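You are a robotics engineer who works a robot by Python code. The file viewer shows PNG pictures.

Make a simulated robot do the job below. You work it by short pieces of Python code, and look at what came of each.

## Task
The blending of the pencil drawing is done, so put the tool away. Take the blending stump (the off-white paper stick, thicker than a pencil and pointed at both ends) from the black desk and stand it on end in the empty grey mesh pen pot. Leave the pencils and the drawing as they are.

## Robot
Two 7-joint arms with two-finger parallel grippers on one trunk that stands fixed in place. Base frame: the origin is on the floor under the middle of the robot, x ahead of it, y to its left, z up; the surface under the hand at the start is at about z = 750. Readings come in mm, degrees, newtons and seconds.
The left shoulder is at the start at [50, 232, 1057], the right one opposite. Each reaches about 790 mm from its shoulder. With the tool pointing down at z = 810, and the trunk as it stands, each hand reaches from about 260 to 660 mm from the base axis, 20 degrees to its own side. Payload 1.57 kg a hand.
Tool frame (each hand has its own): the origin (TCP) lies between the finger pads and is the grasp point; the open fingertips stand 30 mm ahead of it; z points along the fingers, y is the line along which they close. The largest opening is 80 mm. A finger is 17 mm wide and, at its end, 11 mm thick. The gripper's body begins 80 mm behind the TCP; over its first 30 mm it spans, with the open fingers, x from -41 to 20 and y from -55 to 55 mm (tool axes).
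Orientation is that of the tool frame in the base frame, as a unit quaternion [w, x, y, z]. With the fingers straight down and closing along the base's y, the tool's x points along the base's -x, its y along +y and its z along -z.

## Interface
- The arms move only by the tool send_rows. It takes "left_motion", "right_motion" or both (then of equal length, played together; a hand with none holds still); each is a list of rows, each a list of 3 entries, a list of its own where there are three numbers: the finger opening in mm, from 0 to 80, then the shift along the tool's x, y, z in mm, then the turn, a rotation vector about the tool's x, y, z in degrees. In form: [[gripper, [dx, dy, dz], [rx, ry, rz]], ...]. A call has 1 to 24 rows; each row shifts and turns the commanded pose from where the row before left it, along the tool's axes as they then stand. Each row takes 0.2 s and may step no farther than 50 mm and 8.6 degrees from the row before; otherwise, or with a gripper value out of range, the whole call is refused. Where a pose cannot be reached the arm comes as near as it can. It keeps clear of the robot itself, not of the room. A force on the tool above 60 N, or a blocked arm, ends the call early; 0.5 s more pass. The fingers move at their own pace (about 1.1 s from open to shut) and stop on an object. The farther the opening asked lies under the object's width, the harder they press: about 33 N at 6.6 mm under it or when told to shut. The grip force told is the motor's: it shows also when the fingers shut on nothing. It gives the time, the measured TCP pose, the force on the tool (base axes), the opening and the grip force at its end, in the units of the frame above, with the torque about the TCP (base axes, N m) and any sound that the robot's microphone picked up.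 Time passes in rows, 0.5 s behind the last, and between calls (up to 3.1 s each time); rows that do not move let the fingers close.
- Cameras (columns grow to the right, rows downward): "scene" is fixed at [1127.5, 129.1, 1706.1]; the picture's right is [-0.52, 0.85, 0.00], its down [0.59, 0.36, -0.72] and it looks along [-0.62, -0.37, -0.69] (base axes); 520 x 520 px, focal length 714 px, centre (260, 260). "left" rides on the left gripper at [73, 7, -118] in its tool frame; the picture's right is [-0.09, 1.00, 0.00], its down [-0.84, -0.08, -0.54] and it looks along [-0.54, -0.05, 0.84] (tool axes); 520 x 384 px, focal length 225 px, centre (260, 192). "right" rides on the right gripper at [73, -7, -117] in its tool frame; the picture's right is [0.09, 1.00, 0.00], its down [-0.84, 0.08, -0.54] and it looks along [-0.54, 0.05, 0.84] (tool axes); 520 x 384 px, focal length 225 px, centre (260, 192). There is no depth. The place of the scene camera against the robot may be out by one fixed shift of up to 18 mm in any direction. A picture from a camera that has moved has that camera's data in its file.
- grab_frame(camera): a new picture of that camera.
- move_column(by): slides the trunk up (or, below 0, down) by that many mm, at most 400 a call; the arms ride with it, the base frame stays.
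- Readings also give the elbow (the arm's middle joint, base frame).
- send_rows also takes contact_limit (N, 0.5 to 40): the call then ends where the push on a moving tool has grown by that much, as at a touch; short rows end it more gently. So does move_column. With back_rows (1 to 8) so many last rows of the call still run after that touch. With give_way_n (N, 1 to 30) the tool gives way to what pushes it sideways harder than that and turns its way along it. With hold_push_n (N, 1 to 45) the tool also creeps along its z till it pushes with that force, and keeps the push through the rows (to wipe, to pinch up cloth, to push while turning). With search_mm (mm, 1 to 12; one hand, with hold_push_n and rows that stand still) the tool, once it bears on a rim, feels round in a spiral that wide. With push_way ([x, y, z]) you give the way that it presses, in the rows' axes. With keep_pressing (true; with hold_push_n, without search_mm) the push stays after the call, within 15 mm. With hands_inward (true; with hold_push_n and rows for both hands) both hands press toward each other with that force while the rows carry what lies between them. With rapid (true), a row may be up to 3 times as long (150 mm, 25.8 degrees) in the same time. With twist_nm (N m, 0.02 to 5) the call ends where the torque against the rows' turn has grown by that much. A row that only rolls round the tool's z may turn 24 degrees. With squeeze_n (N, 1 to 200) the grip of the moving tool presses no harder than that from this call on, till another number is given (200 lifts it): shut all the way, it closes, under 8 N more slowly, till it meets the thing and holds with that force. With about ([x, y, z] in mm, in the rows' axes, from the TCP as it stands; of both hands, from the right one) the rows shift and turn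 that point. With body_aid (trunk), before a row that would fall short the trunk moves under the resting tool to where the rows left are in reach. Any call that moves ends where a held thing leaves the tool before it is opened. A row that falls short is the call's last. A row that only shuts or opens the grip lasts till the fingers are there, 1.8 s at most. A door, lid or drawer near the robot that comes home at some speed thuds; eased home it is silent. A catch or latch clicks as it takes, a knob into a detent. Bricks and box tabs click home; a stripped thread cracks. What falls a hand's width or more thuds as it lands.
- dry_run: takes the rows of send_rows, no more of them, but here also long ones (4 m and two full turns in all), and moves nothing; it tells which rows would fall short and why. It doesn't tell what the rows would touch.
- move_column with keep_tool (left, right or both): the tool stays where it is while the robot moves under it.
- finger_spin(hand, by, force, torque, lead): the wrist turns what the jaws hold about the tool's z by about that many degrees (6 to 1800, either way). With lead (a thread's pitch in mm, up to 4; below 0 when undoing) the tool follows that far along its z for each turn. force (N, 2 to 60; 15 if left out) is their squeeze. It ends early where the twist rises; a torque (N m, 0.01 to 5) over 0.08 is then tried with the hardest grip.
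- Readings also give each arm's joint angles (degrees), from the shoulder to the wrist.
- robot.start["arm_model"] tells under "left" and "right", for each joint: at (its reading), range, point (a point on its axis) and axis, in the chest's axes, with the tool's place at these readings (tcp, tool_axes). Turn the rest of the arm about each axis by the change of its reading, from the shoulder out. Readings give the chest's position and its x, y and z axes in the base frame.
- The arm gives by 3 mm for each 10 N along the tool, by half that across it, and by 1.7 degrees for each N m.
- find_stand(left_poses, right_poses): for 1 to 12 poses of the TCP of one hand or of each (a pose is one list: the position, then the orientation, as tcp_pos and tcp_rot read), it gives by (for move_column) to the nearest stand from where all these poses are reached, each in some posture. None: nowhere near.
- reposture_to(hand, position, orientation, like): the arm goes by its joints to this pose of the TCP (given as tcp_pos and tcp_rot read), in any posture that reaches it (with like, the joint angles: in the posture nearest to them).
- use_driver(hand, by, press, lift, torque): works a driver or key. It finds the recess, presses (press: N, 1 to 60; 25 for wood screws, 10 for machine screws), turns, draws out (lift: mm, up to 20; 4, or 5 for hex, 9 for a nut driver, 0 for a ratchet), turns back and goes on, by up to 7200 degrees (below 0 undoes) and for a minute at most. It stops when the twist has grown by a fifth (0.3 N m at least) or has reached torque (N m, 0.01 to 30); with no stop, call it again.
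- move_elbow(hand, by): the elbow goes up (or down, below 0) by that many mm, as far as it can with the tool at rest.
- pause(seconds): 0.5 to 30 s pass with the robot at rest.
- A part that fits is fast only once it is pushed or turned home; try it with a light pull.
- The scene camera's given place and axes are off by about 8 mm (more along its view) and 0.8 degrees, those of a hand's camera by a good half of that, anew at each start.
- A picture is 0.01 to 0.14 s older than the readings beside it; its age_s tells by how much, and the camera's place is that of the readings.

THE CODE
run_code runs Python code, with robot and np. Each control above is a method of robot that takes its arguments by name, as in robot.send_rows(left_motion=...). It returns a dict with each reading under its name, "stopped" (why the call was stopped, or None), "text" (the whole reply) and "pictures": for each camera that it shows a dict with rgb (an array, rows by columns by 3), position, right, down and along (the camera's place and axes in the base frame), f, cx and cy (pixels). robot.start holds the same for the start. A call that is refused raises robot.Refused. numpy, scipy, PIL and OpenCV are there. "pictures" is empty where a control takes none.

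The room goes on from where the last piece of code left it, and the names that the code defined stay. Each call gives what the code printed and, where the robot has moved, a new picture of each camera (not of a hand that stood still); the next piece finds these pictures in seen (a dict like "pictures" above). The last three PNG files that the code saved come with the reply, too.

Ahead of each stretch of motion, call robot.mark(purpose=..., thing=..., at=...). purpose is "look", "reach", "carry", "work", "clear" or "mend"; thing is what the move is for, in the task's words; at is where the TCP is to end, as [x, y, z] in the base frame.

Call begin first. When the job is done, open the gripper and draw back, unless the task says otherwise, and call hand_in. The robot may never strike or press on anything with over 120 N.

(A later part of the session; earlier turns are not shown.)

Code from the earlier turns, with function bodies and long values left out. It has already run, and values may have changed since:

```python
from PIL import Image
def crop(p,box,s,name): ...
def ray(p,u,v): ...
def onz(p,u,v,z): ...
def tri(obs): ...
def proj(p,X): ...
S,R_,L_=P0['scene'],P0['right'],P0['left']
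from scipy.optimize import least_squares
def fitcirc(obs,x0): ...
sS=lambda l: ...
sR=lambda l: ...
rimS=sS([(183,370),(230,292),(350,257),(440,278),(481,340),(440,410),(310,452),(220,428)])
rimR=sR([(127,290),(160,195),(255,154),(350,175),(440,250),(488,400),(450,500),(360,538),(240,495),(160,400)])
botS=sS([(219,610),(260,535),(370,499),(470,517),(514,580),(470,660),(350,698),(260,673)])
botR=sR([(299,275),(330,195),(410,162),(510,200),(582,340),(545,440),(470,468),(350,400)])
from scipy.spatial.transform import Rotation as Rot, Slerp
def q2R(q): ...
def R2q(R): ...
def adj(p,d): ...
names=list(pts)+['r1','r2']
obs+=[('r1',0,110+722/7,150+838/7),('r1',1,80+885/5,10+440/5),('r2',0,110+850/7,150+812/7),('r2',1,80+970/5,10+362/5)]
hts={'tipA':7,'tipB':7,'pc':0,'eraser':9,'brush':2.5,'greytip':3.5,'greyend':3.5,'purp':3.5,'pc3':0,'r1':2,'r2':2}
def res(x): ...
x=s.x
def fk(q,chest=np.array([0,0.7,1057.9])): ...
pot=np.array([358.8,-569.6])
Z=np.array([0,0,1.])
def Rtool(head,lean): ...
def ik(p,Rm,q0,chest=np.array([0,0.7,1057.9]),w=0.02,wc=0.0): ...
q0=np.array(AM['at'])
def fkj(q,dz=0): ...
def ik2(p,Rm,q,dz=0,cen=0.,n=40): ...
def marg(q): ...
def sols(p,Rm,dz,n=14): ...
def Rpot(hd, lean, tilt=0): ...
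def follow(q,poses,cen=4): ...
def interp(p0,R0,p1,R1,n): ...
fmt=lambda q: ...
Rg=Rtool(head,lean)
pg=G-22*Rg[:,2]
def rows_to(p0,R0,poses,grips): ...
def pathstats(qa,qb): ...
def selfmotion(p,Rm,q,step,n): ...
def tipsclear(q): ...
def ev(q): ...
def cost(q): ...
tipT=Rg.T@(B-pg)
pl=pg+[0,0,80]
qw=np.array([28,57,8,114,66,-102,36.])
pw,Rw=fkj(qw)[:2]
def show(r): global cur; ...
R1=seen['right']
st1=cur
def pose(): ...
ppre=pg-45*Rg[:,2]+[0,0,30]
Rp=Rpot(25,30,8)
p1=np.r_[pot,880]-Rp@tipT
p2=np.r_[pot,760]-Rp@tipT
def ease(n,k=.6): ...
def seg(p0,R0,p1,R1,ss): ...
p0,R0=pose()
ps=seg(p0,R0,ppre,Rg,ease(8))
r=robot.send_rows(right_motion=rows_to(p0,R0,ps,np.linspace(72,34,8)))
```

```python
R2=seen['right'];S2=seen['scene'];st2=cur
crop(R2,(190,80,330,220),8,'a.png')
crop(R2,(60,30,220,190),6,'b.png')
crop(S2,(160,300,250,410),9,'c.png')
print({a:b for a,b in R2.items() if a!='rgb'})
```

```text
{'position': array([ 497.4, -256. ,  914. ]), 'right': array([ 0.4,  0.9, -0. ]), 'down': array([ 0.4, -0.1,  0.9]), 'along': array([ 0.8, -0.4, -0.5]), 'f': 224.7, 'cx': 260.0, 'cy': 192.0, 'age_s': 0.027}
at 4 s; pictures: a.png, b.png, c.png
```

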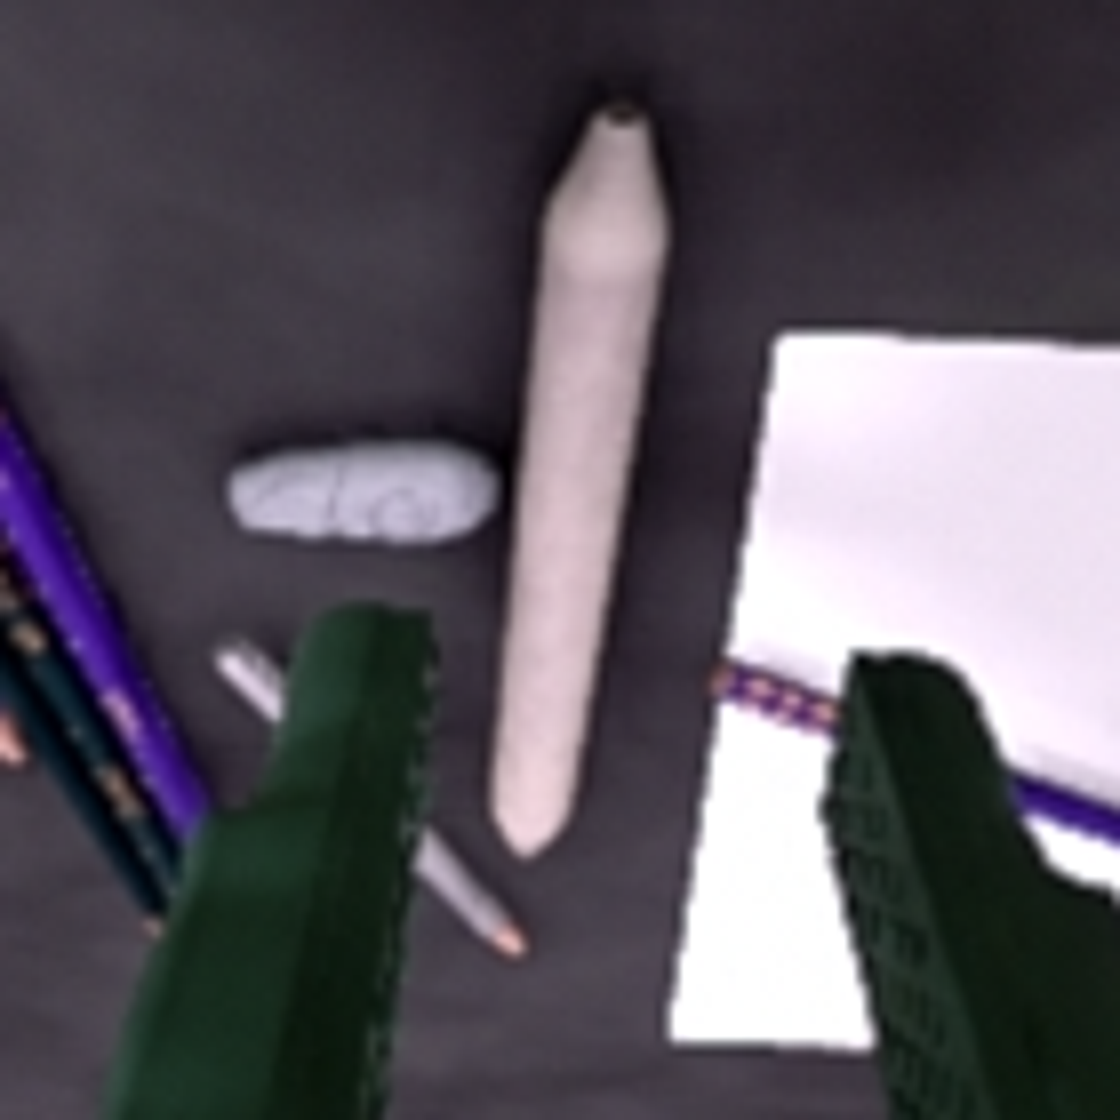

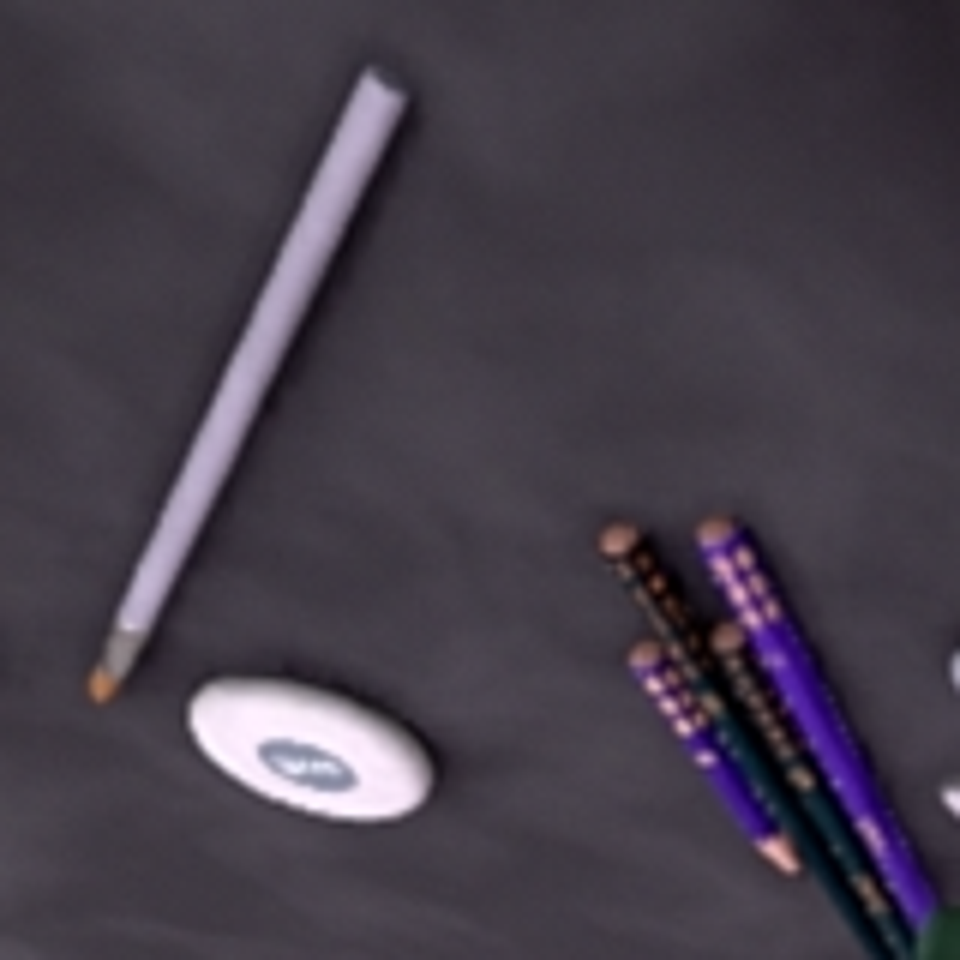

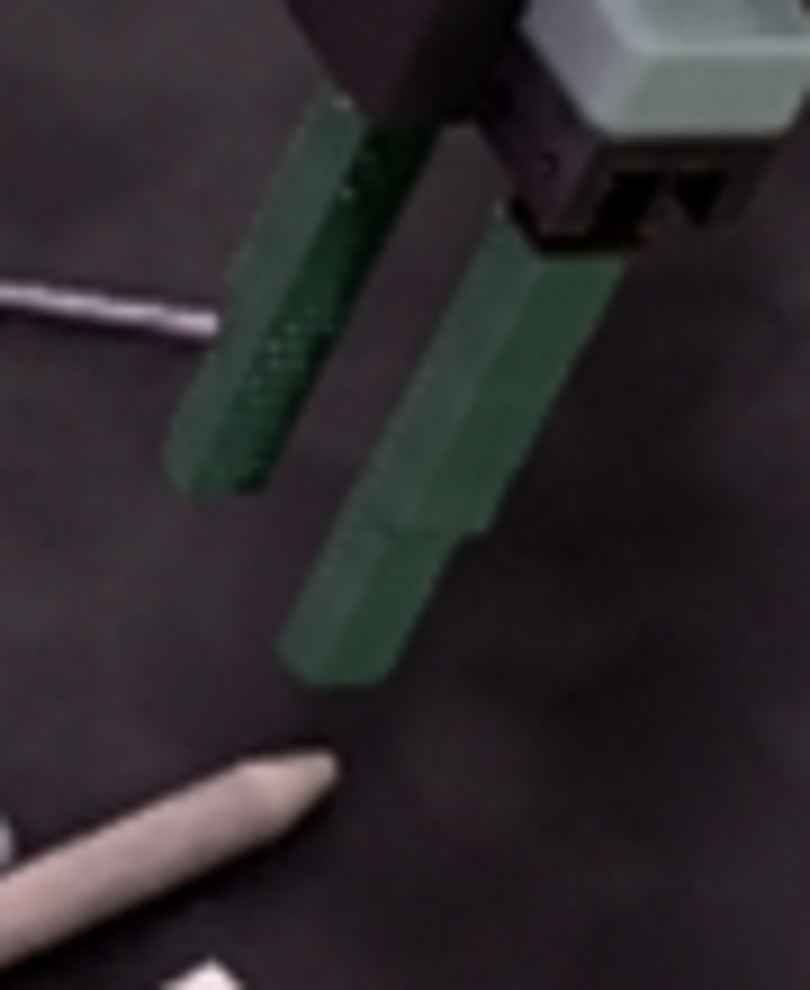

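```python
def tp(st): return np.array(st['right_tcp_pos']),q2R(st['right_tcp_rot'])
def adjh(p,st,d):
    Rm=tp(st)[1];return adj(p,np.r_[Rm@d[:3],Rm@d[3:]])
ob=[o for o in obs]
def add(c,off,sc,dct):
    for n,(a,b) in dct.items(): ob.append((n,c,off[0]+a/sc,off[1]+b/sc))
add(3,(150,70),5,{'tipA':(756,207),'tipB':(581,484),'pc':(756,271),'pc2':(579,576),'pc3':(1160,289),'eraser':(152,398),'brush':(469,72),'greytip':(547,536),'greyend':(510,393),'purp':(478,262),'btip':(26,364)})
add(4,(190,80),8,{'tipA':(622,113),'tipB':(526,858),'pc':(776,333),'pc2':(668,1044),'greytip':(526,956),'greyend':(228,645)})
add(4,(60,30),6,{'eraser':(306,765),'brush':(388,79),'purp':(714,531),'btip':(96,704)})
add(0,(40,310),5,{'pc2':(77,843),'btip':(247,64)});add(1,(190,170),6,{'pc2':(412,683)});add(2,(20,130),5,{'btip':(44,250)})
ob.append(('pc3',4,481.5,129.3))
nm=names+['pc2','btip'];hts.update(pc2=0,btip=2.5)
XX=np.r_[x[25:].reshape(-1,3),[[850,-395,755],[610,-535,757]]]
fing=[(1,robot.start,[8.5,-40,30],(140+285/4,130+97/4)),(1,robot.start,[8.5,40,30],(140+755/4,130+137/4)),(4,st2,[8.5,-17.15,30],(190+432/8,80+612/8)),(4,st2,[8.5,17.15,30],(190+850/8,80+653/8))]
def camsof(x): return [adj(S,x[0:6]),adjh(R_,robot.start,x[6:12]),adj(L_,x[12:18]),adjh(R1,st1,x[6:12]),adjh(R2,st2,x[6:12])]
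def res2(x,usef=1):
    cams=camsof(x);zt=x[18];pot=x[19:25];X=x[25:-2].reshape(-1,3);r=[]
    for n,c,u,v in ob: r+=list((proj(cams[c],X[nm.index(n)])-[u,v])/0.5)
    for i,n in enumerate(nm): r.append((X[i,2]-zt-hts[n])/(.3 if n.startswith('pc') else 1.))
    r+=list(x[0:3]/9)+list(x[3:6]/.5)+list(x[6:9]/2.7)+list(x[9:12]/.28)+list(x[12:15]/2.7)+list(x[15:18]/.28)
    for c,uv,z,rad in[(0,rimS,pot[2],pot[3]),(1,rimR,pot[2],pot[3]),(0,botS,pot[4],pot[5]),(1,botR,pot[4],pot[5])]:
        for u,v in uv: r.append((np.hypot(*(onz(cams[c],u,v,z)[:2]-pot[:2]))-rad)/1.2)
    for c,st,X_,uv in fing:
        p,Rm=tp(st);r+=list(usef*(proj(cams[c],p+Rm@(np.array(X_)+[x[-2],0,x[-1]]))-uv)/.6)
    r+=[x[-2]/1.5,x[-1]/1.5]
    return np.array(r)
for usef in(0,1):
    s=least_squares(res2,np.r_[x[:25],XX.ravel(),0,0],args=(usef,),loss='soft_l1');y=s.x
    C=np.sqrt(np.diag(np.linalg.inv(s.jac.T@s.jac)))
    print(y[:18].reshape(3,6).round(2).tolist(),'zt',y[18].round(1),C[18].round(1),'pot',y[19:25],np.std(s.fun).round(2),y[-2:],s.fun[-10:])
    print({n:X.round(1).tolist() for n,X in zip(nm,y[25:-2].reshape(-1,3))})
cams=camsof(y);zt=y[18];XX=y[25:-2].reshape(-1,3);A,B=XX[0],XX[1]
h=(B-A)*[1,1,0];h/=np.linalg.norm(h);lat=np.cross(Z,h)
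def loc(u,v,z):
    X=onz(cams[4],190+u/8,80+v/8,z);return np.array([(X-A)@h,(X-A)@lat])
print('heading',np.degrees(np.arctan2(h[1],h[0])),'len',np.linalg.norm(B-A))
for n,u,v,z in[('edgeL',541,230,7),('edgeR',670,235,7),('edgeL',514,520,7),('edgeR',627,525,7),('edgeL',493,790,7),('edgeR',579,795,7),('kn right',500,487,4),('kn near',420,438,2),('kn near2',475,450,2),('kn far',420,545,7),('pc',776,333,0)]:print(n,loc(u,v,zt+z))
```

```text
[[-1.13, 4.55, 0.4, 0.06, -1.01, 0.46], [-2.82, -3.8, 1.03, 0.27, 0.29, 0.02], [-1.01, 1.77, -0.4, 0.11, -0.05, -0.09]] zt 751.0 1.5 pot [ 360.4 -573.6  847.    39.9  758.9   40.7] 0.53 [0. 0.] [-0. -0. -0. -0.  0. -0. -0. -0.  0.  0.]
{'tipA': [612.9, -311.4, 757.9], 'tipB': [751.7, -385.7, 758.4], 'pc': [653.8, -308.1, 751.0], 'eraser': [626.2, -521.1, 759.3], 'brush': [540.5, -390.6, 753.5], 'greytip': [798.4, -406.6, 753.9], 'greyend': [682.4, -404.9, 754.4], 'purp': [609.4, -402.3, 754.5], 'pc3': [730.4, -137.0, 751.0], 'r1': [381.7, -440.2, 752.5], 'r2': [356.8, -416.1, 752.8], 'pc2': [851.8, -396.0, 751.2], 'btip': [601.2, -551.0, 753.7]}
[[-2.17, 2.77, -2.14, 0.06, -0.98, 0.51], [-2.16, -5.55, 2.69, 0.29, 0.28, -0.03], [-1.28, 0.34, -1.67, 0.1, 0.02, -0.08]] zt 749.5 1.3 pot [ 359.9 -575.3  845.4   39.9  757.4   40.7] 0.67 [-0.9 -2.9] [-0.6 -0.3 -2.2  0.2  4.2  0.5  0.3 -0.7 -0.6 -1.9]
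{'tipA': [612.1, -313.1, 756.5], 'tipB': [750.8, -387.1, 756.9], 'pc': [653.0, -309.8, 749.5], 'eraser': [625.5, -522.4, 758.0], 'brush': [539.9, -392.1, 752.1], 'greytip': [797.5, -407.9, 752.4], 'greyend': [681.6, -406.3, 753.0], 'purp': [608.7, -403.9, 753.1], 'pc3': [729.3, -138.8, 749.4], 'r1': [381.1, -442.0, 751.0], 'r2': [356.2, -418.0, 751.3], 'pc2': [850.9, -397.4, 749.7], 'btip': [600.6, -552.2, 752.4]}
heading -28.098872635702943 len 157.22594036724723
edgeL [15.9 -7.3]
edgeR [14.9  6.9]
edgeL [65.2 -7.4]
edgeR [64.2  7.7]
edgeL [135.6  -6.9]
edgeR [135.    7.6]
kn right [62.4 -9.6]
kn near [ 56.5 -20.5]
kn near2 [ 57.9 -13.3]
kn far [ 72.2 -19.9]
pc [34.5 22.4]
at 4 s; pictures: none, as the robot has not moved
```

```python
zt=750.3;A=np.array([612.5,-312.3,757.8]);B=A+157*h;head=np.degrees(np.arctan2(h[1],h[0]))
Rg=Rtool(head,30)
pg=A+(32-11.4)*h;pg[2]=781.0;print(pg)
pn=pg+np.array([0,0,16])-4*h
p0,R0=pose()
robot.mark(purpose='reach',thing='blending stump',at=[float(v) for v in pg])
r=robot.send_rows(right_motion=rows_to(p0,R0,seg(p0,R0,pn,Rg,ease(4)),[30,29,28,28]));show(r);print(pn)
R3=robot.grab_frame(camera='right')['pictures']['right'];st3=cur
crop(R3,(200,90,340,230),7,'a.png')
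c3=adjh(R3,st3,y[6:12]);print([(proj(c3,X)-[200,90])*7 for X in(XX[0],XX[1],XX[2])])
```

```text
[ 630.7 -322.   781. ]
{'stopped': None, 't': 5.7, 'right_tcp_pos': [627.3, -322.0, 799.1], 'right_tcp_rot': [0.252, 0.234, 0.937, -0.064], 'right_wrist_force': [0.3, -0.5, -1.2], 'right_wrist_torque': [0.0, -0.03, 0.01], 'right_width': 29.1, 'right_grip_force': 0.1, 'right_joint angles': [55.5, 30.9, -42.6, 72.1, 29.1, -84.9, 50.3], 'right_elbow': [273.9, -369.7, 921.2], "right joints allow a turn about the tool's z of": [170.0, -240.0], 'chest position': [-1.0, 0.2, 1057.1]}
[ 627.1 -320.1  797. ]
[array([560.9, 216.2]), array([421.6, 871. ]), array([711.8, 418.6])]
at 6 s; pictures: scene, right, a.png
```

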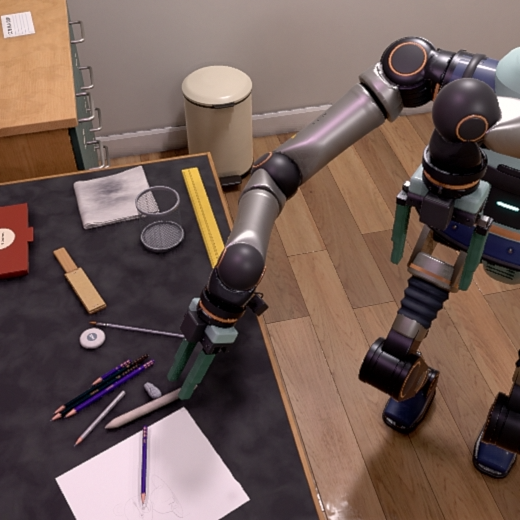

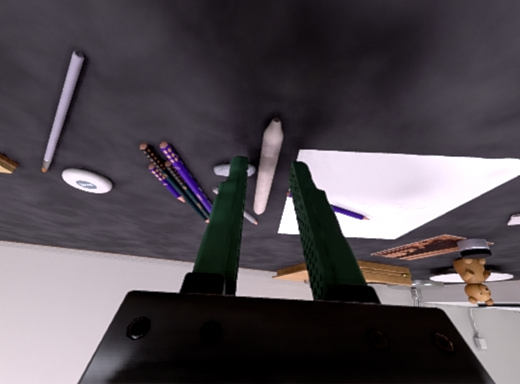

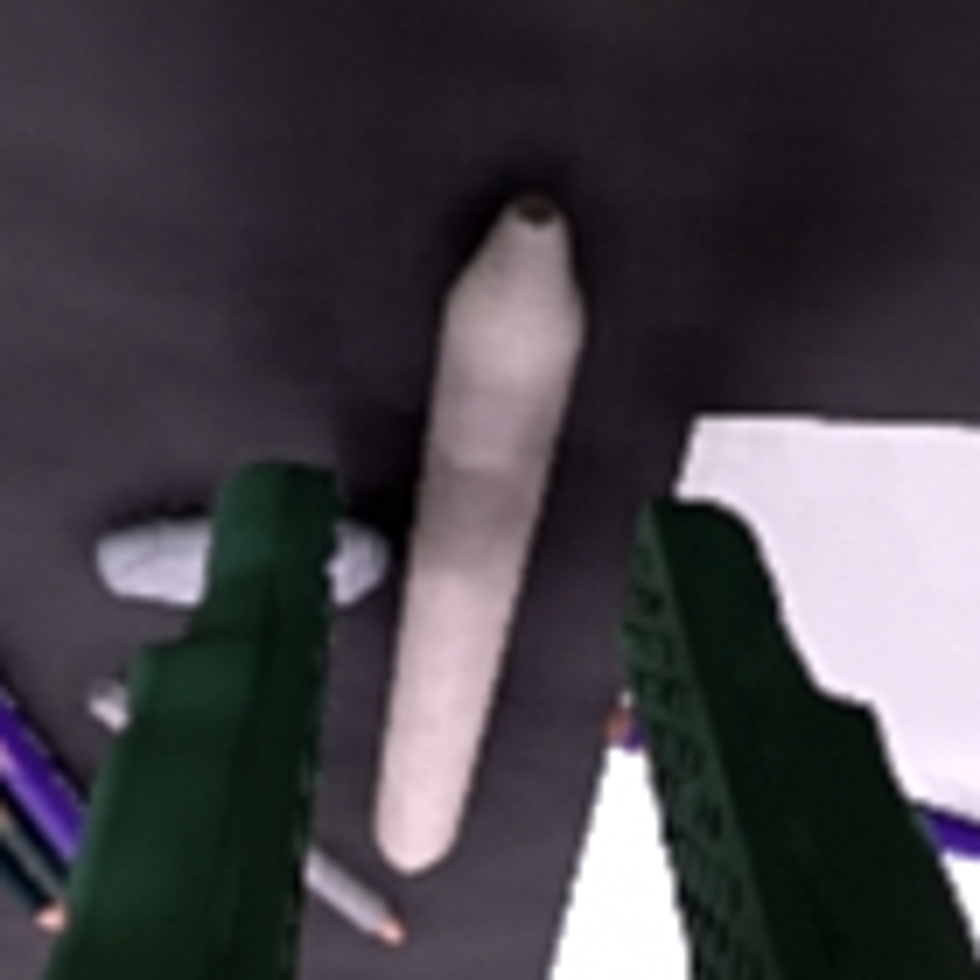

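```python
add(5,(200,90),7,{'tipA':(536,211),'pc':(694,416),'greytip':(403,944),'greyend':(103,698)})
ob+=[('brush',5,78.7,53.2),('btip',5,44.2,172.5),('eraser',5,87,184.5),('purp',5,164,145.2)]
fing+=[(5,st3,[8.5,-14.5,30],(200+335/7,90+470/7)),(5,st3,[8.5,14.5,30],(200+652/7,90+498/7))]
def res3(w):
    x=w[:-10];e=w[-10:]
    cams=camsof(x)+[adjh(R3,st3,x[6:12])]
    for i,c in enumerate((1,3,4)): cams[c]=adj(cams[c],np.r_[e[3*i:3*i+3],0,0,0])
    off={1:e[0:3],4:e[6:9],5:np.zeros(3)}
    zt=x[18];pot=x[19:25];X=x[25:-2].reshape(-1,3);r=[]
    for n,c,u,v in ob: r+=list((proj(cams[c],X[nm.index(n)])-[u,v])/0.5)
    for i,n in enumerate(nm): r.append((X[i,2]-zt-hts[n])/(.3 if n.startswith('pc') else 1.))
    r+=list(x[0:3]/9)+list(x[3:6]/.5)+list(x[6:9]/2.7)+list(x[9:12]/.28)+list(x[12:15]/2.7)+list(x[15:18]/.28)
    for c,uv,z,rad in[(0,rimS,pot[2],pot[3]),(1,rimR,pot[2],pot[3]),(0,botS,pot[4],pot[5]),(1,botR,pot[4],pot[5])]:
        for u,v in uv: r.append((np.hypot(*(onz(cams[c],u,v,z)[:2]-pot[:2]))-rad)/1.2)
    for c,st,X_,uv in fing:
        p,Rm=tp(st);r+=list((proj(cams[c],p+off[c]+Rm@(np.array(X_)+[x[-2],np.sign(X_[1])*e[9],x[-1]]))-uv)/.6)
    r+=[x[-2]/1.5,x[-1]/1.5]+list(e[:9]/1.2)+[e[9]/1.5]
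    return np.array(r)
s=least_squares(res3,np.r_[y,np.zeros(10)],loss='soft_l1');w=s.x
C=np.sqrt(np.diag(np.linalg.inv(s.jac.T@s.jac)))
print(w[:18].reshape(3,6).round(2).tolist(),'zt',w[18].round(1),C[18].round(1),'pot',w[19:25],np.std(s.fun).round(2),w[-12:])
X3=w[25:-12].reshape(-1,3);print(X3[:3])
p,Rm=pose();print('stump ends in tool',Rm.T@(X3[0]-p),Rm.T@(X3[1]-p),'tool y',Rm[:,1]*100, 'TCP along',(p-X3[0])@h)
```

```text
[[-5.13, 2.72, -3.34, 0.02, -0.92, 0.46], [-0.83, -4.9, 0.71, 0.3, 0.52, 0.04], [-3.22, 0.33, -1.37, 0.1, 0.1, -0.17]] zt 750.3 1.7 pot [ 356.5 -574.5  846.5   39.9  758.7   40.7] 0.94 [-0.7 -0.1 -0.6  0.5 -0.   0.5 -1.1  0.2 -1.4 -1.4  0.5  1.3]
[[ 608.7 -313.   757.3]
 [ 746.9 -386.9  757.5]
 [ 649.5 -309.6  750.3]]
stump ends in tool [38.9 -0.7 25.8] [-96.8  -0.9 104.3] tool y [47.1 88.2 -0.2] TCP along 20.703522074720098
at 6 s; pictures: none, as the robot has not moved
```

```python
p0,R0=pose()
pg=p0+1.5*h-0.5*lat;pg[2]=780.6
robot.mark(purpose='reach',thing='blending stump',at=[float(v) for v in pg])
r=robot.send_rows(right_motion=rows_to(p0,R0,seg(p0,R0,pg,R0,[.28,.54,.76,.91,1]),[28]*5),contact_limit=3);show(r);print(pg)
R4=robot.grab_frame(camera='right')['pictures']['right'];st4=cur
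crop(R4,(200,100,340,240),7,'a.png')
crop(robot.grab_frame(camera='scene')['pictures']['scene'],(130,340,230,440),9,'b.png')
```

```text
{'stopped': None, 't': 6.9, 'right_tcp_pos': [626.9, -322.7, 780.0], 'right_tcp_rot': [0.252, 0.234, 0.937, -0.063], 'right_wrist_force': [-0.1, -0.1, -0.5], 'right_wrist_torque': [-0.02, 0.0, 0.01], 'right_width': 29.1, 'right_grip_force': 0.1, 'right_joint angles': [54.0, 30.5, -42.9, 70.9, 28.3, -82.5, 50.6], 'right_elbow': [269.8, -373.4, 916.5], "right joints allow a turn about the tool's z of": [170.0, -240.0], 'chest position': [-0.9, 0.2, 1057.1]}
[ 628.4 -323.1  780.6]
at 7 s; pictures: scene, right, a.png, b.png
```

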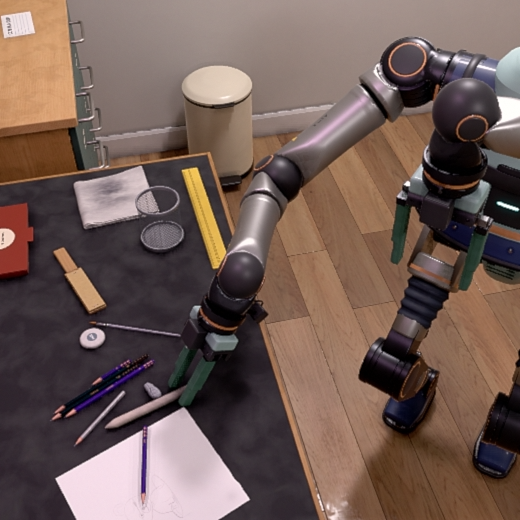

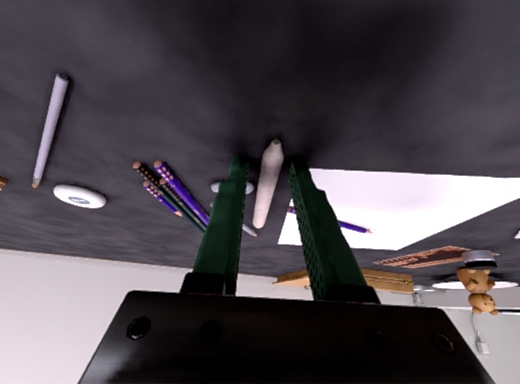

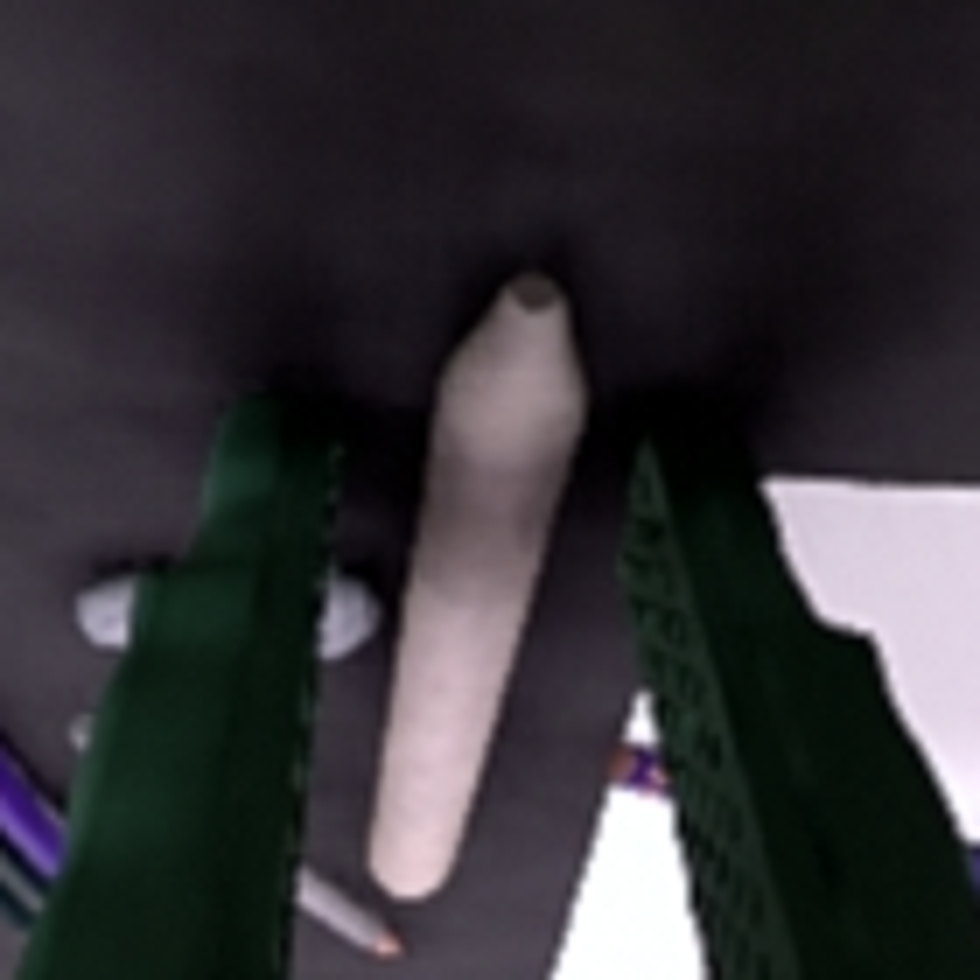

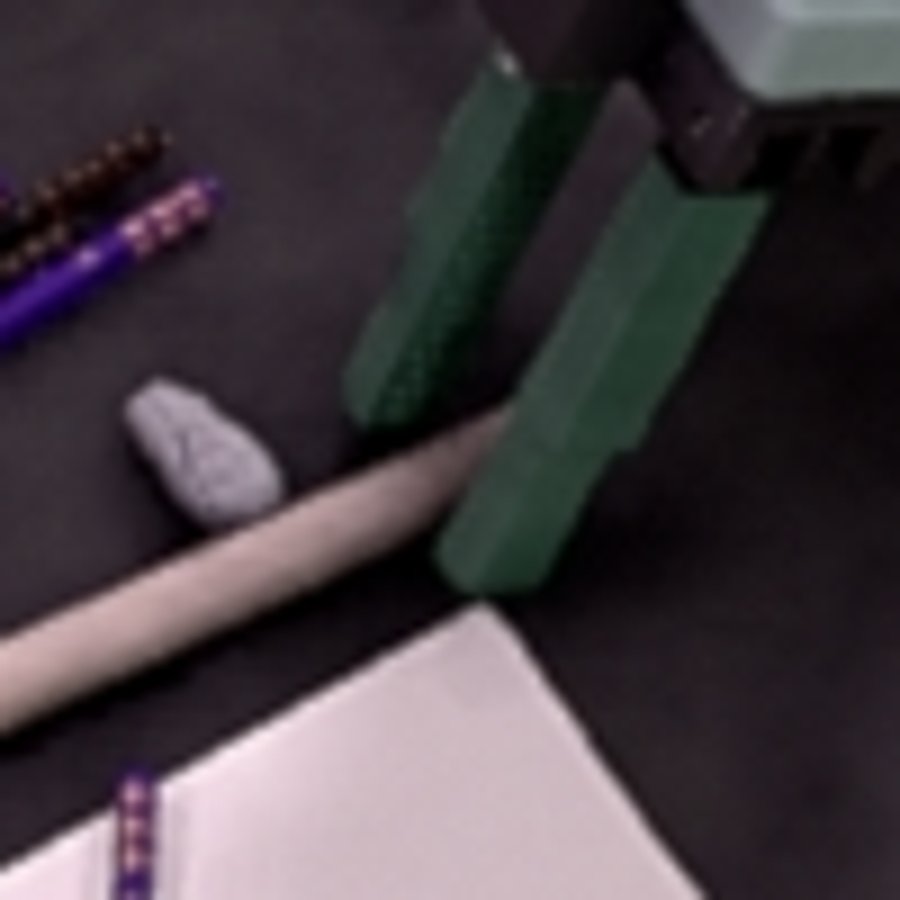

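```python
S4=seen['scene']
cS=adj(S,w[:6]);c4=adjh(R4,st4,w[6:12]);p,Rm=pose()
for X_ in([-8.5,25,30],[8.5,25,30],[-8.5,14.5,30],[-8.5,-14.5,30],[8.5,-14.5,30],[-8.5,-25,30]):
    print(X_,'scene',(proj(cS,p+Rm@X_)-[130,340])*9,'hand',(proj(c4,p+Rm@X_)-[200,100])*7,'z',(p+Rm@X_)[2].round(1))
for i in(0,2): print(nm[i],(proj(cS,X3[i])-[130,340])*9,(proj(c4,X3[i])-[200,100])*7)
print('tipA',tri([(cS,40+788/5,310+376/5),(c4,200+534/7,100+292/7)]),'pc',tri([(cS,130+482/9,340+600/9),(c4,200+760/7,100+478/7)]))
print('finger fwd inner corner',tri([(cS,130+378/9,340+425/9),(c4,200+328/7,100+505/7)]),tri([(cS,130+437/9,340+555/9),(c4,200+618/7,100+560/7)]))
im=np.asarray(R4['rgb']).astype(float)[130:210,220:320];Image.fromarray((255*(im/255)**.45).astype(np.uint8)).resize((1000,800),Image.BICUBIC).save('a.png')
im=np.asarray(S4['rgb']).astype(float)[365:420,155:210];Image.fromarray((255*(im/255)**.6).astype(np.uint8)).resize((880,880),Image.BICUBIC).save('b.png')
```

```text
[-8.5, 25, 30] scene [446.8 608.2] hand [696.4 584.8] z 758.3
[8.5, 25, 30] scene [527.2 599.4] hand [727.  440.5] z 749.8
[-8.5, 14.5, 30] scene [420.6 563.9] hand [599.3 576.9] z 758.3
[-8.5, -14.5, 30] scene [349.8 444.3] hand [328.4 555. ] z 758.3
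[8.5, -14.5, 30] scene [429.5 437.3] hand [338.1 407.5] z 749.8
[-8.5, -25, 30] scene [324.7 401.9] hand [229.3 547. ] z 758.3
tipA [605.4 403.6] [516.3 293.5]
pc [488.6 600.6] [686.1 475.8]
tipA (array([ 609.1, -311.8,  757.3]), [0.2, 0.2]) pc (array([ 651.5, -305.6,  752.5]), [3.6, 3.6])
finger fwd inner corner (array([ 633.6, -343.9,  756.8]), [0.9, 0.9]) (array([ 650.9, -318.1,  758.5]), [0.7, 0.7])
at 7 s; pictures: a.png, b.png
```

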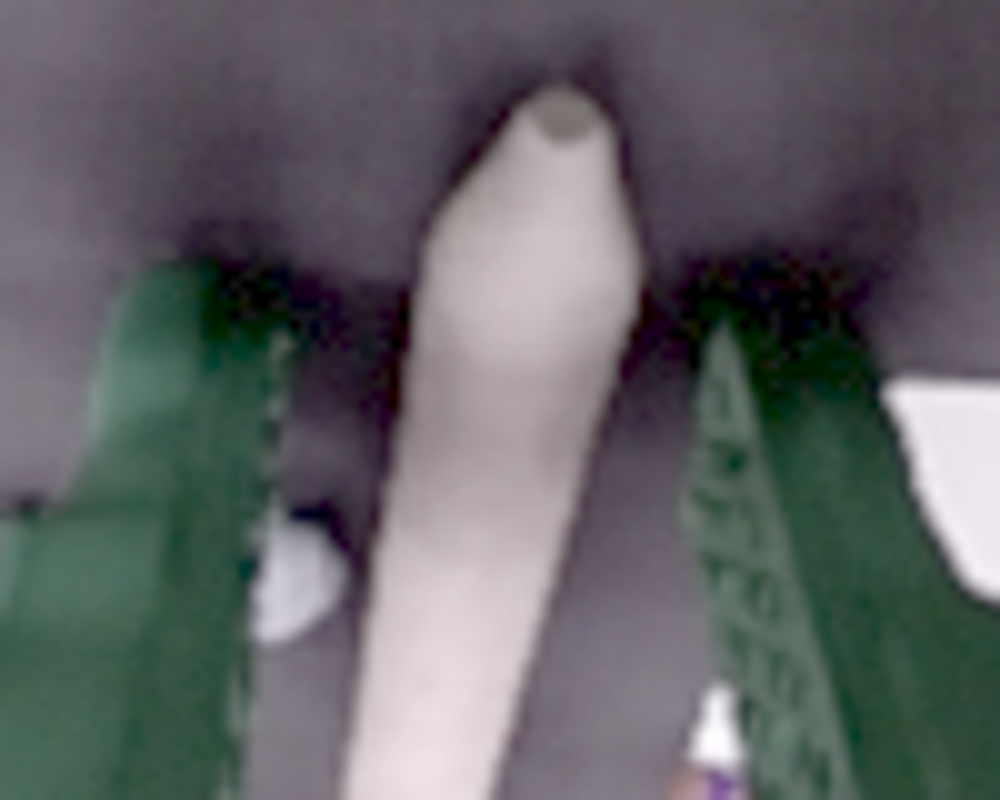

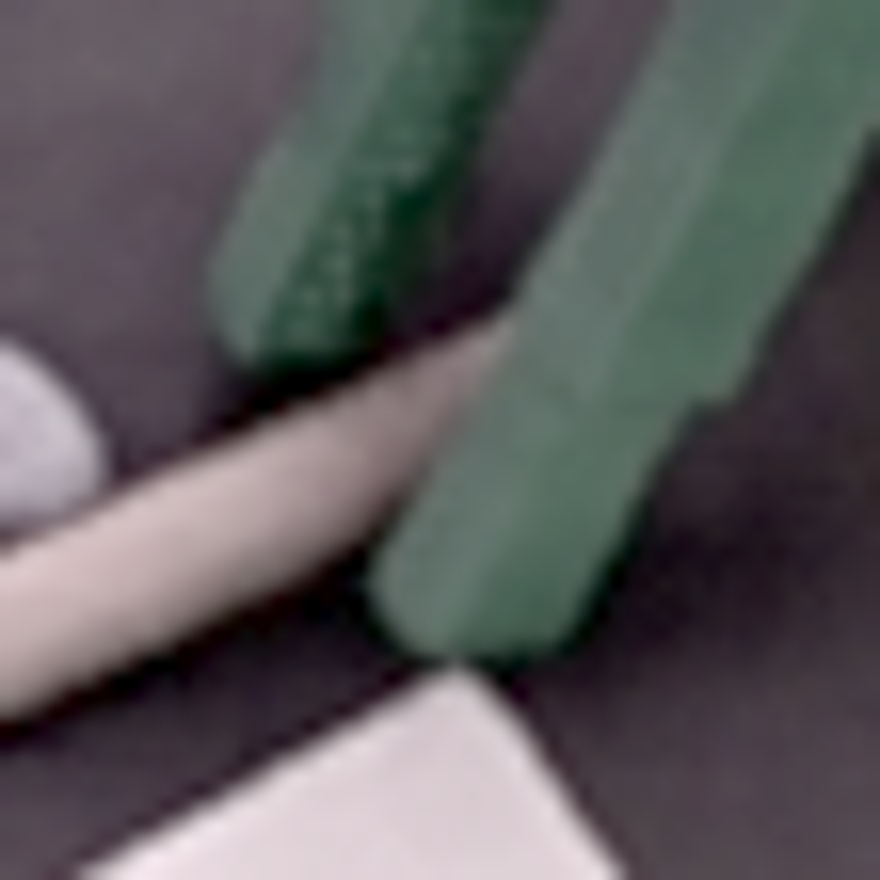

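```python
z3=[0.,0.,0.]
r=robot.send_rows(right_motion=[[0,z3,z3]],squeeze_n=18);show(r)
R5=robot.grab_frame(camera='right')['pictures']['right'];st5=cur
crop(R5,(200,100,340,240),7,'a.png')
```

```text
{'stopped': None, 't': 8.3, 'right_tcp_pos': [627.1, -323.0, 780.2], 'right_tcp_rot': [0.252, 0.234, 0.937, -0.063], 'right_wrist_force': [0.6, 0.1, 0.2], 'right_mean force': [-0.1, 0.0, 0.07], 'right_wrist_torque': [0.0, -0.01, 0.03], 'right_width': 12.4, 'right_grip_force': 18.1, 'right_joint angles': [54.0, 30.5, -42.8, 70.8, 28.3, -82.5, 50.5], 'right_elbow': [268.8, -369.9, 916.1], "right joints allow a turn about the tool's z of": [170.0, -240.0], 'chest position': [-0.9, 0.2, 1057.0]}
at 8 s; pictures: scene, right, a.png
```

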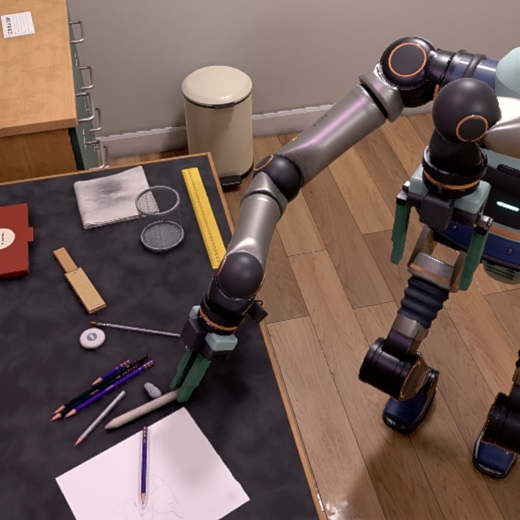

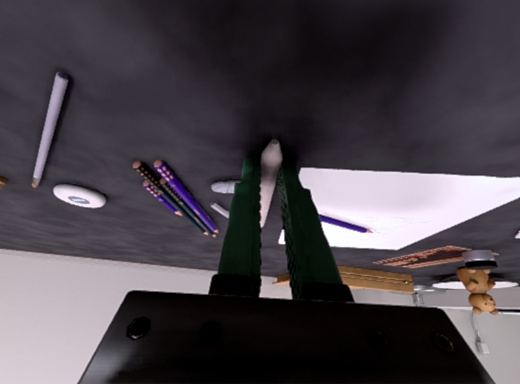

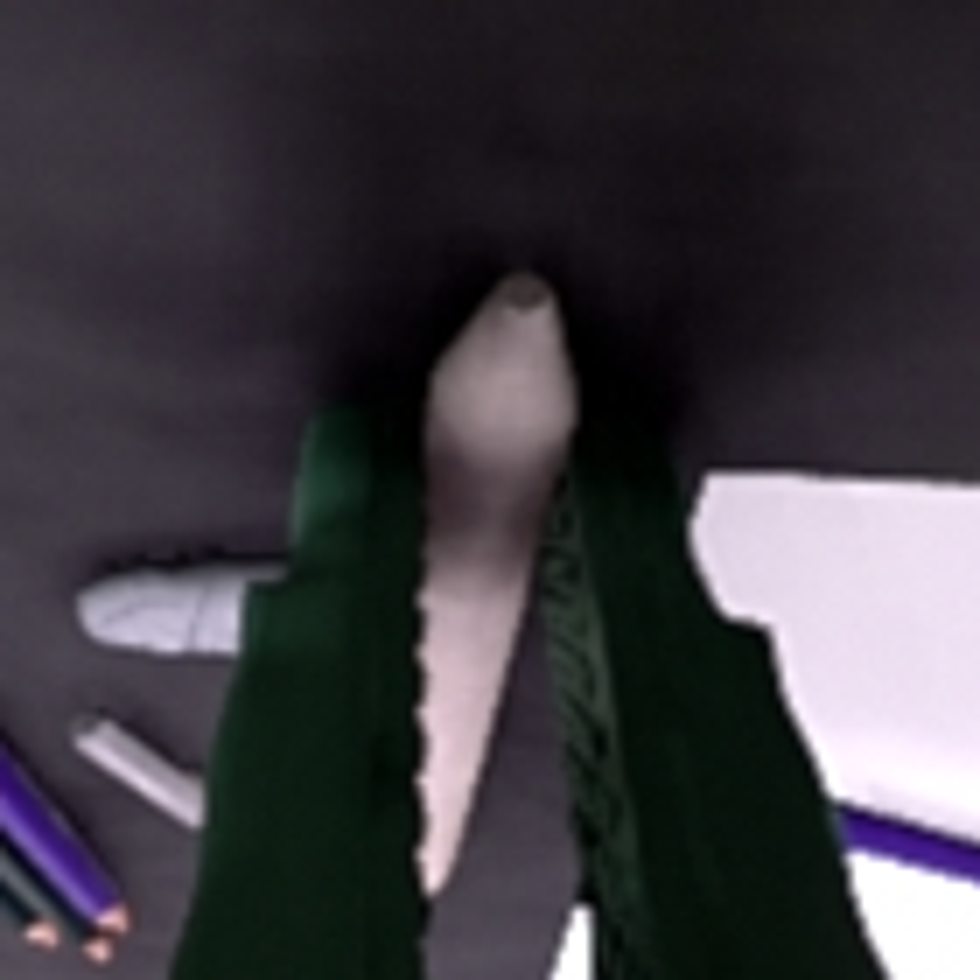

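```python
p0,R0=pose()
tipT=R0.T@(np.array([747.3,-386.3,757.4])-p0);tipT[1]=0;topT=R0.T@(np.array([609,-312.3,757.4])-p0);topT[1]=0;print(tipT,topT)
pot=np.array([358.,-574.5])
def carry(hd,tilt,n=23):
    Rp=Rpot(hd,30,tilt);p1=np.r_[pot,882]-Rp@tipT
    ctrl=np.array([p0,p0+[0,0,110],p0+[-40,-30,235],p1+[70,70,25],p1])
    from math import comb
    T=np.linspace(0,1,400);Bz=np.array([sum(comb(4,i)*t**i*(1-t)**(4-i)*ctrl[i] for i in range(5)) for t in T])
    L=np.r_[0,np.cumsum(np.linalg.norm(np.diff(Bz,axis=0),axis=1))];L/=L[-1]
    rv=Rot.from_matrix(R0.T@Rp).as_rotvec();out=[]
    for k,s_ in enumerate(ease(n,.6)):
        p=np.array([np.interp(s_,L,Bz[:,i]) for i in range(3)])
        t=np.clip(((k+1)/n-.12)/.88,0,1);a=.45*t+.55*(3*t*t-2*t**3)
        out.append((p,R0@Rot.from_rotvec(rv*a).as_matrix()))
    return out,Rp,p1
for hd in(15,25,35):
    ps,Rp,p1=carry(hd,14)
    rows=rows_to(p0,R0,ps+[(p1-[0,0,132],Rp)],[0]*24)
    print(hd,'maxstep',max(np.linalg.norm(r_[1]) for r_ in rows[:-1]).round(1),max(np.linalg.norm(r_[2]) for r_ in rows).round(1),robot.dry_run(right_motion=rows)['text'])
ps,Rp,p1=carry(25,14)
for (p,Rm),(q,e,el) in zip(ps,follow(np.array(cur['right_joint angles']),ps,5)): print(p.round(),'tip',(p+Rm@tipT).round(),'cam',(p+Rm@[73,-7,-117]).round(),fmt(q),el.round())
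```

```text
[-106.1    0.    87.9] [29.6  0.   9.2]
15 maxstep 28.1 9.2 every row is in reach
25 maxstep 28.0 8.7 every row is in reach
35 maxstep 28.0 8.3 every row is in reach
[ 627. -323.  790.] tip [ 747. -387.  768.] cam [ 516. -272.  855.]   55   31  -43   72   29  -84   50 [ 271. -371.  921.]
[ 626. -324.  804.] tip [ 746. -387.  781.] cam [ 516. -272.  868.]   56   32  -43   73   30  -85   50 [ 272. -374.  926.]
[ 625. -325.  820.] tip [ 744. -390.  796.] cam [ 515. -273.  885.]   58   32  -43   74   31  -87   51 [ 274. -377.  933.]
[ 622. -327.  838.] tip [ 738. -397.  812.] cam [ 515. -272.  905.]   59   33  -42   74   33  -90   53 [ 277. -379.  940.]
[ 618. -330.  858.] tip [ 730. -406.  828.] cam [ 514. -273.  929.]   61   34  -40   75   36  -93   56 [ 278. -383.  949.]
[ 612. -335.  880.] tip [ 718. -417.  844.] cam [ 512. -275.  953.]   63   35  -39   76   39  -96   60 [ 279. -389.  958.]
[ 604. -343.  901.] tip [ 702. -430.  860.] cam [ 509. -280.  980.]   65   36  -37   77   42  -99   65 [ 277. -397.  968.]
[ 593. -353.  922.] tip [ 683. -445.  874.] cam [ 504. -288. 1006.]   66   39  -36   78   46 -101   70 [ 273. -407.  977.]
[ 580. -364.  943.] tip [ 661. -461.  886.] cam [ 498. -299. 1031.]   68   42  -35   79   51 -103   76 [ 266. -420.  987.]
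[ 565. -378.  961.] tip [ 635. -477.  895.] cam [ 489. -313. 1056.]   69   46  -33   80   56 -104   83 [ 255. -435.  996.]
[ 549. -394.  977.] tip [ 608. -493.  902.] cam [ 480. -330. 1078.]   70   50  -33   81   62 -105   90 [ 240. -451. 1005.]
[ 531. -411.  990.] tip [ 579. -508.  906.] cam [ 469. -349. 1097.]   70   55  -32   83   69 -104   97 [ 222. -467. 1012.]
[ 512. -428. 1002.] tip [ 550. -522.  908.] cam [ 457. -371. 1114.]   69   61  -31   84   75 -103  104 [ 200. -483. 1019.]
[ 494. -446. 1010.] tip [ 521. -534.  908.] cam [ 444. -395. 1129.]   68   66  -30   85   81 -101  110 [ 175. -497. 1026.]
[ 475. -464. 1017.] tip [ 493. -544.  906.] cam [ 430. -419. 1140.]   65   72  -28   85   87  -98  115 [ 148. -509. 1032.]
[ 457. -482. 1022.] tip [ 467. -552.  904.] cam [ 417. -444. 1149.]   62   78  -27   86   94  -94  120 [ 118. -518. 1041.]
[ 440. -499. 1025.] tip [ 444. -558.  901.] cam [ 403. -469. 1155.]   56   85  -26   86  101  -89  123 [  86. -524. 1055.]
[ 423. -515. 1026.] tip [ 422. -563.  897.] cam [ 389. -493. 1158.]   51   94  -27   86  111  -82  125 [  53. -526. 1078.]
[ 409. -529. 1026.] tip [ 404. -567.  894.] cam [ 375. -515. 1160.]   50  101  -33   86  120  -76  126 [  27. -523. 1100.]
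[ 395. -542. 1026.] tip [ 388. -570.  891.] cam [ 363. -535. 1159.]   52  105  -39   86  126  -72  126 [   8. -519. 1110.]
[ 384. -554. 1024.] tip [ 375. -572.  888.] cam [ 351. -552. 1158.]   54  108  -45   85  130  -70  127 [  -5. -516. 1115.]
[ 375. -563. 1022.] tip [ 365. -574.  885.] cam [ 342. -567. 1156.]   57  110  -49   85  133  -69  128 [ -15. -513. 1115.]
[ 368. -570. 1019.] tip [ 358. -574.  882.] cam [ 334. -578. 1153.]   60  111  -53   85  134  -68  129 [ -22. -512. 1114.]
at 8 s; pictures: scene
```

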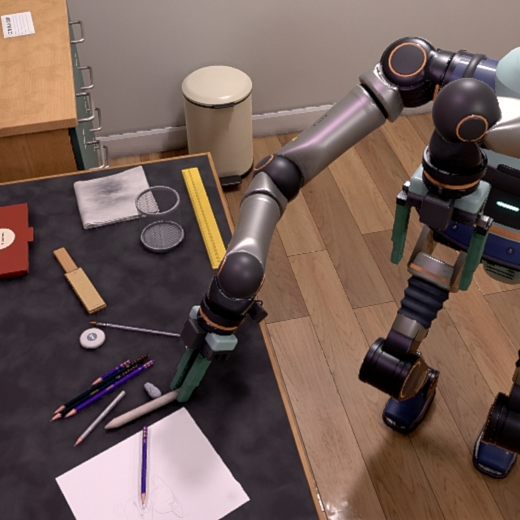

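```python
ps,Rp,p1=carry(30,14,24)
rows=rows_to(p0,R0,ps,[0]*24)
print(max(np.linalg.norm(r_[2]) for r_ in rows));d=robot.dry_run(right_motion=rows)['text'];print(d)
assert 'every row' in d
robot.mark(purpose='carry',thing='blending stump',at=[float(v) for v in p1-[0,0,128]])
r=robot.send_rows(right_motion=rows);show(r);print(p1)
R6=robot.grab_frame(camera='right')['pictures']['right'];S6=robot.grab_frame(camera='scene')['pictures']['scene'];st6=cur
crop(R6,(190,110,350,290),6,'a.png');crop(S6,(100,70,240,270),5,'b.png')
```

```text
8.15090658569286
every row is in reach
{'stopped': None, 't': 13.4, 'right_tcp_pos': [366.0, -569.7, 1020.3], 'right_tcp_rot': [-0.1, 0.889, 0.238, 0.379], 'right_wrist_force': [0.7, 0.7, 0.5], 'right_wrist_torque': [-0.04, 0.03, -0.04], 'right_width': 12.2, 'right_grip_force': 17.9, 'right_joint angles': [52.9, 111.0, -48.5, 81.7, 139.4, -70.8, 122.1], 'right_elbow': [-17.3, -511.1, 1124.8], "right joints allow a turn about the tool's z of": [60.0, -300.0], 'chest position': [-0.9, 0.2, 1057.3]}
[ 367.1 -569.3 1019.3]
at 13 s; pictures: scene, right, a.png, b.png
```

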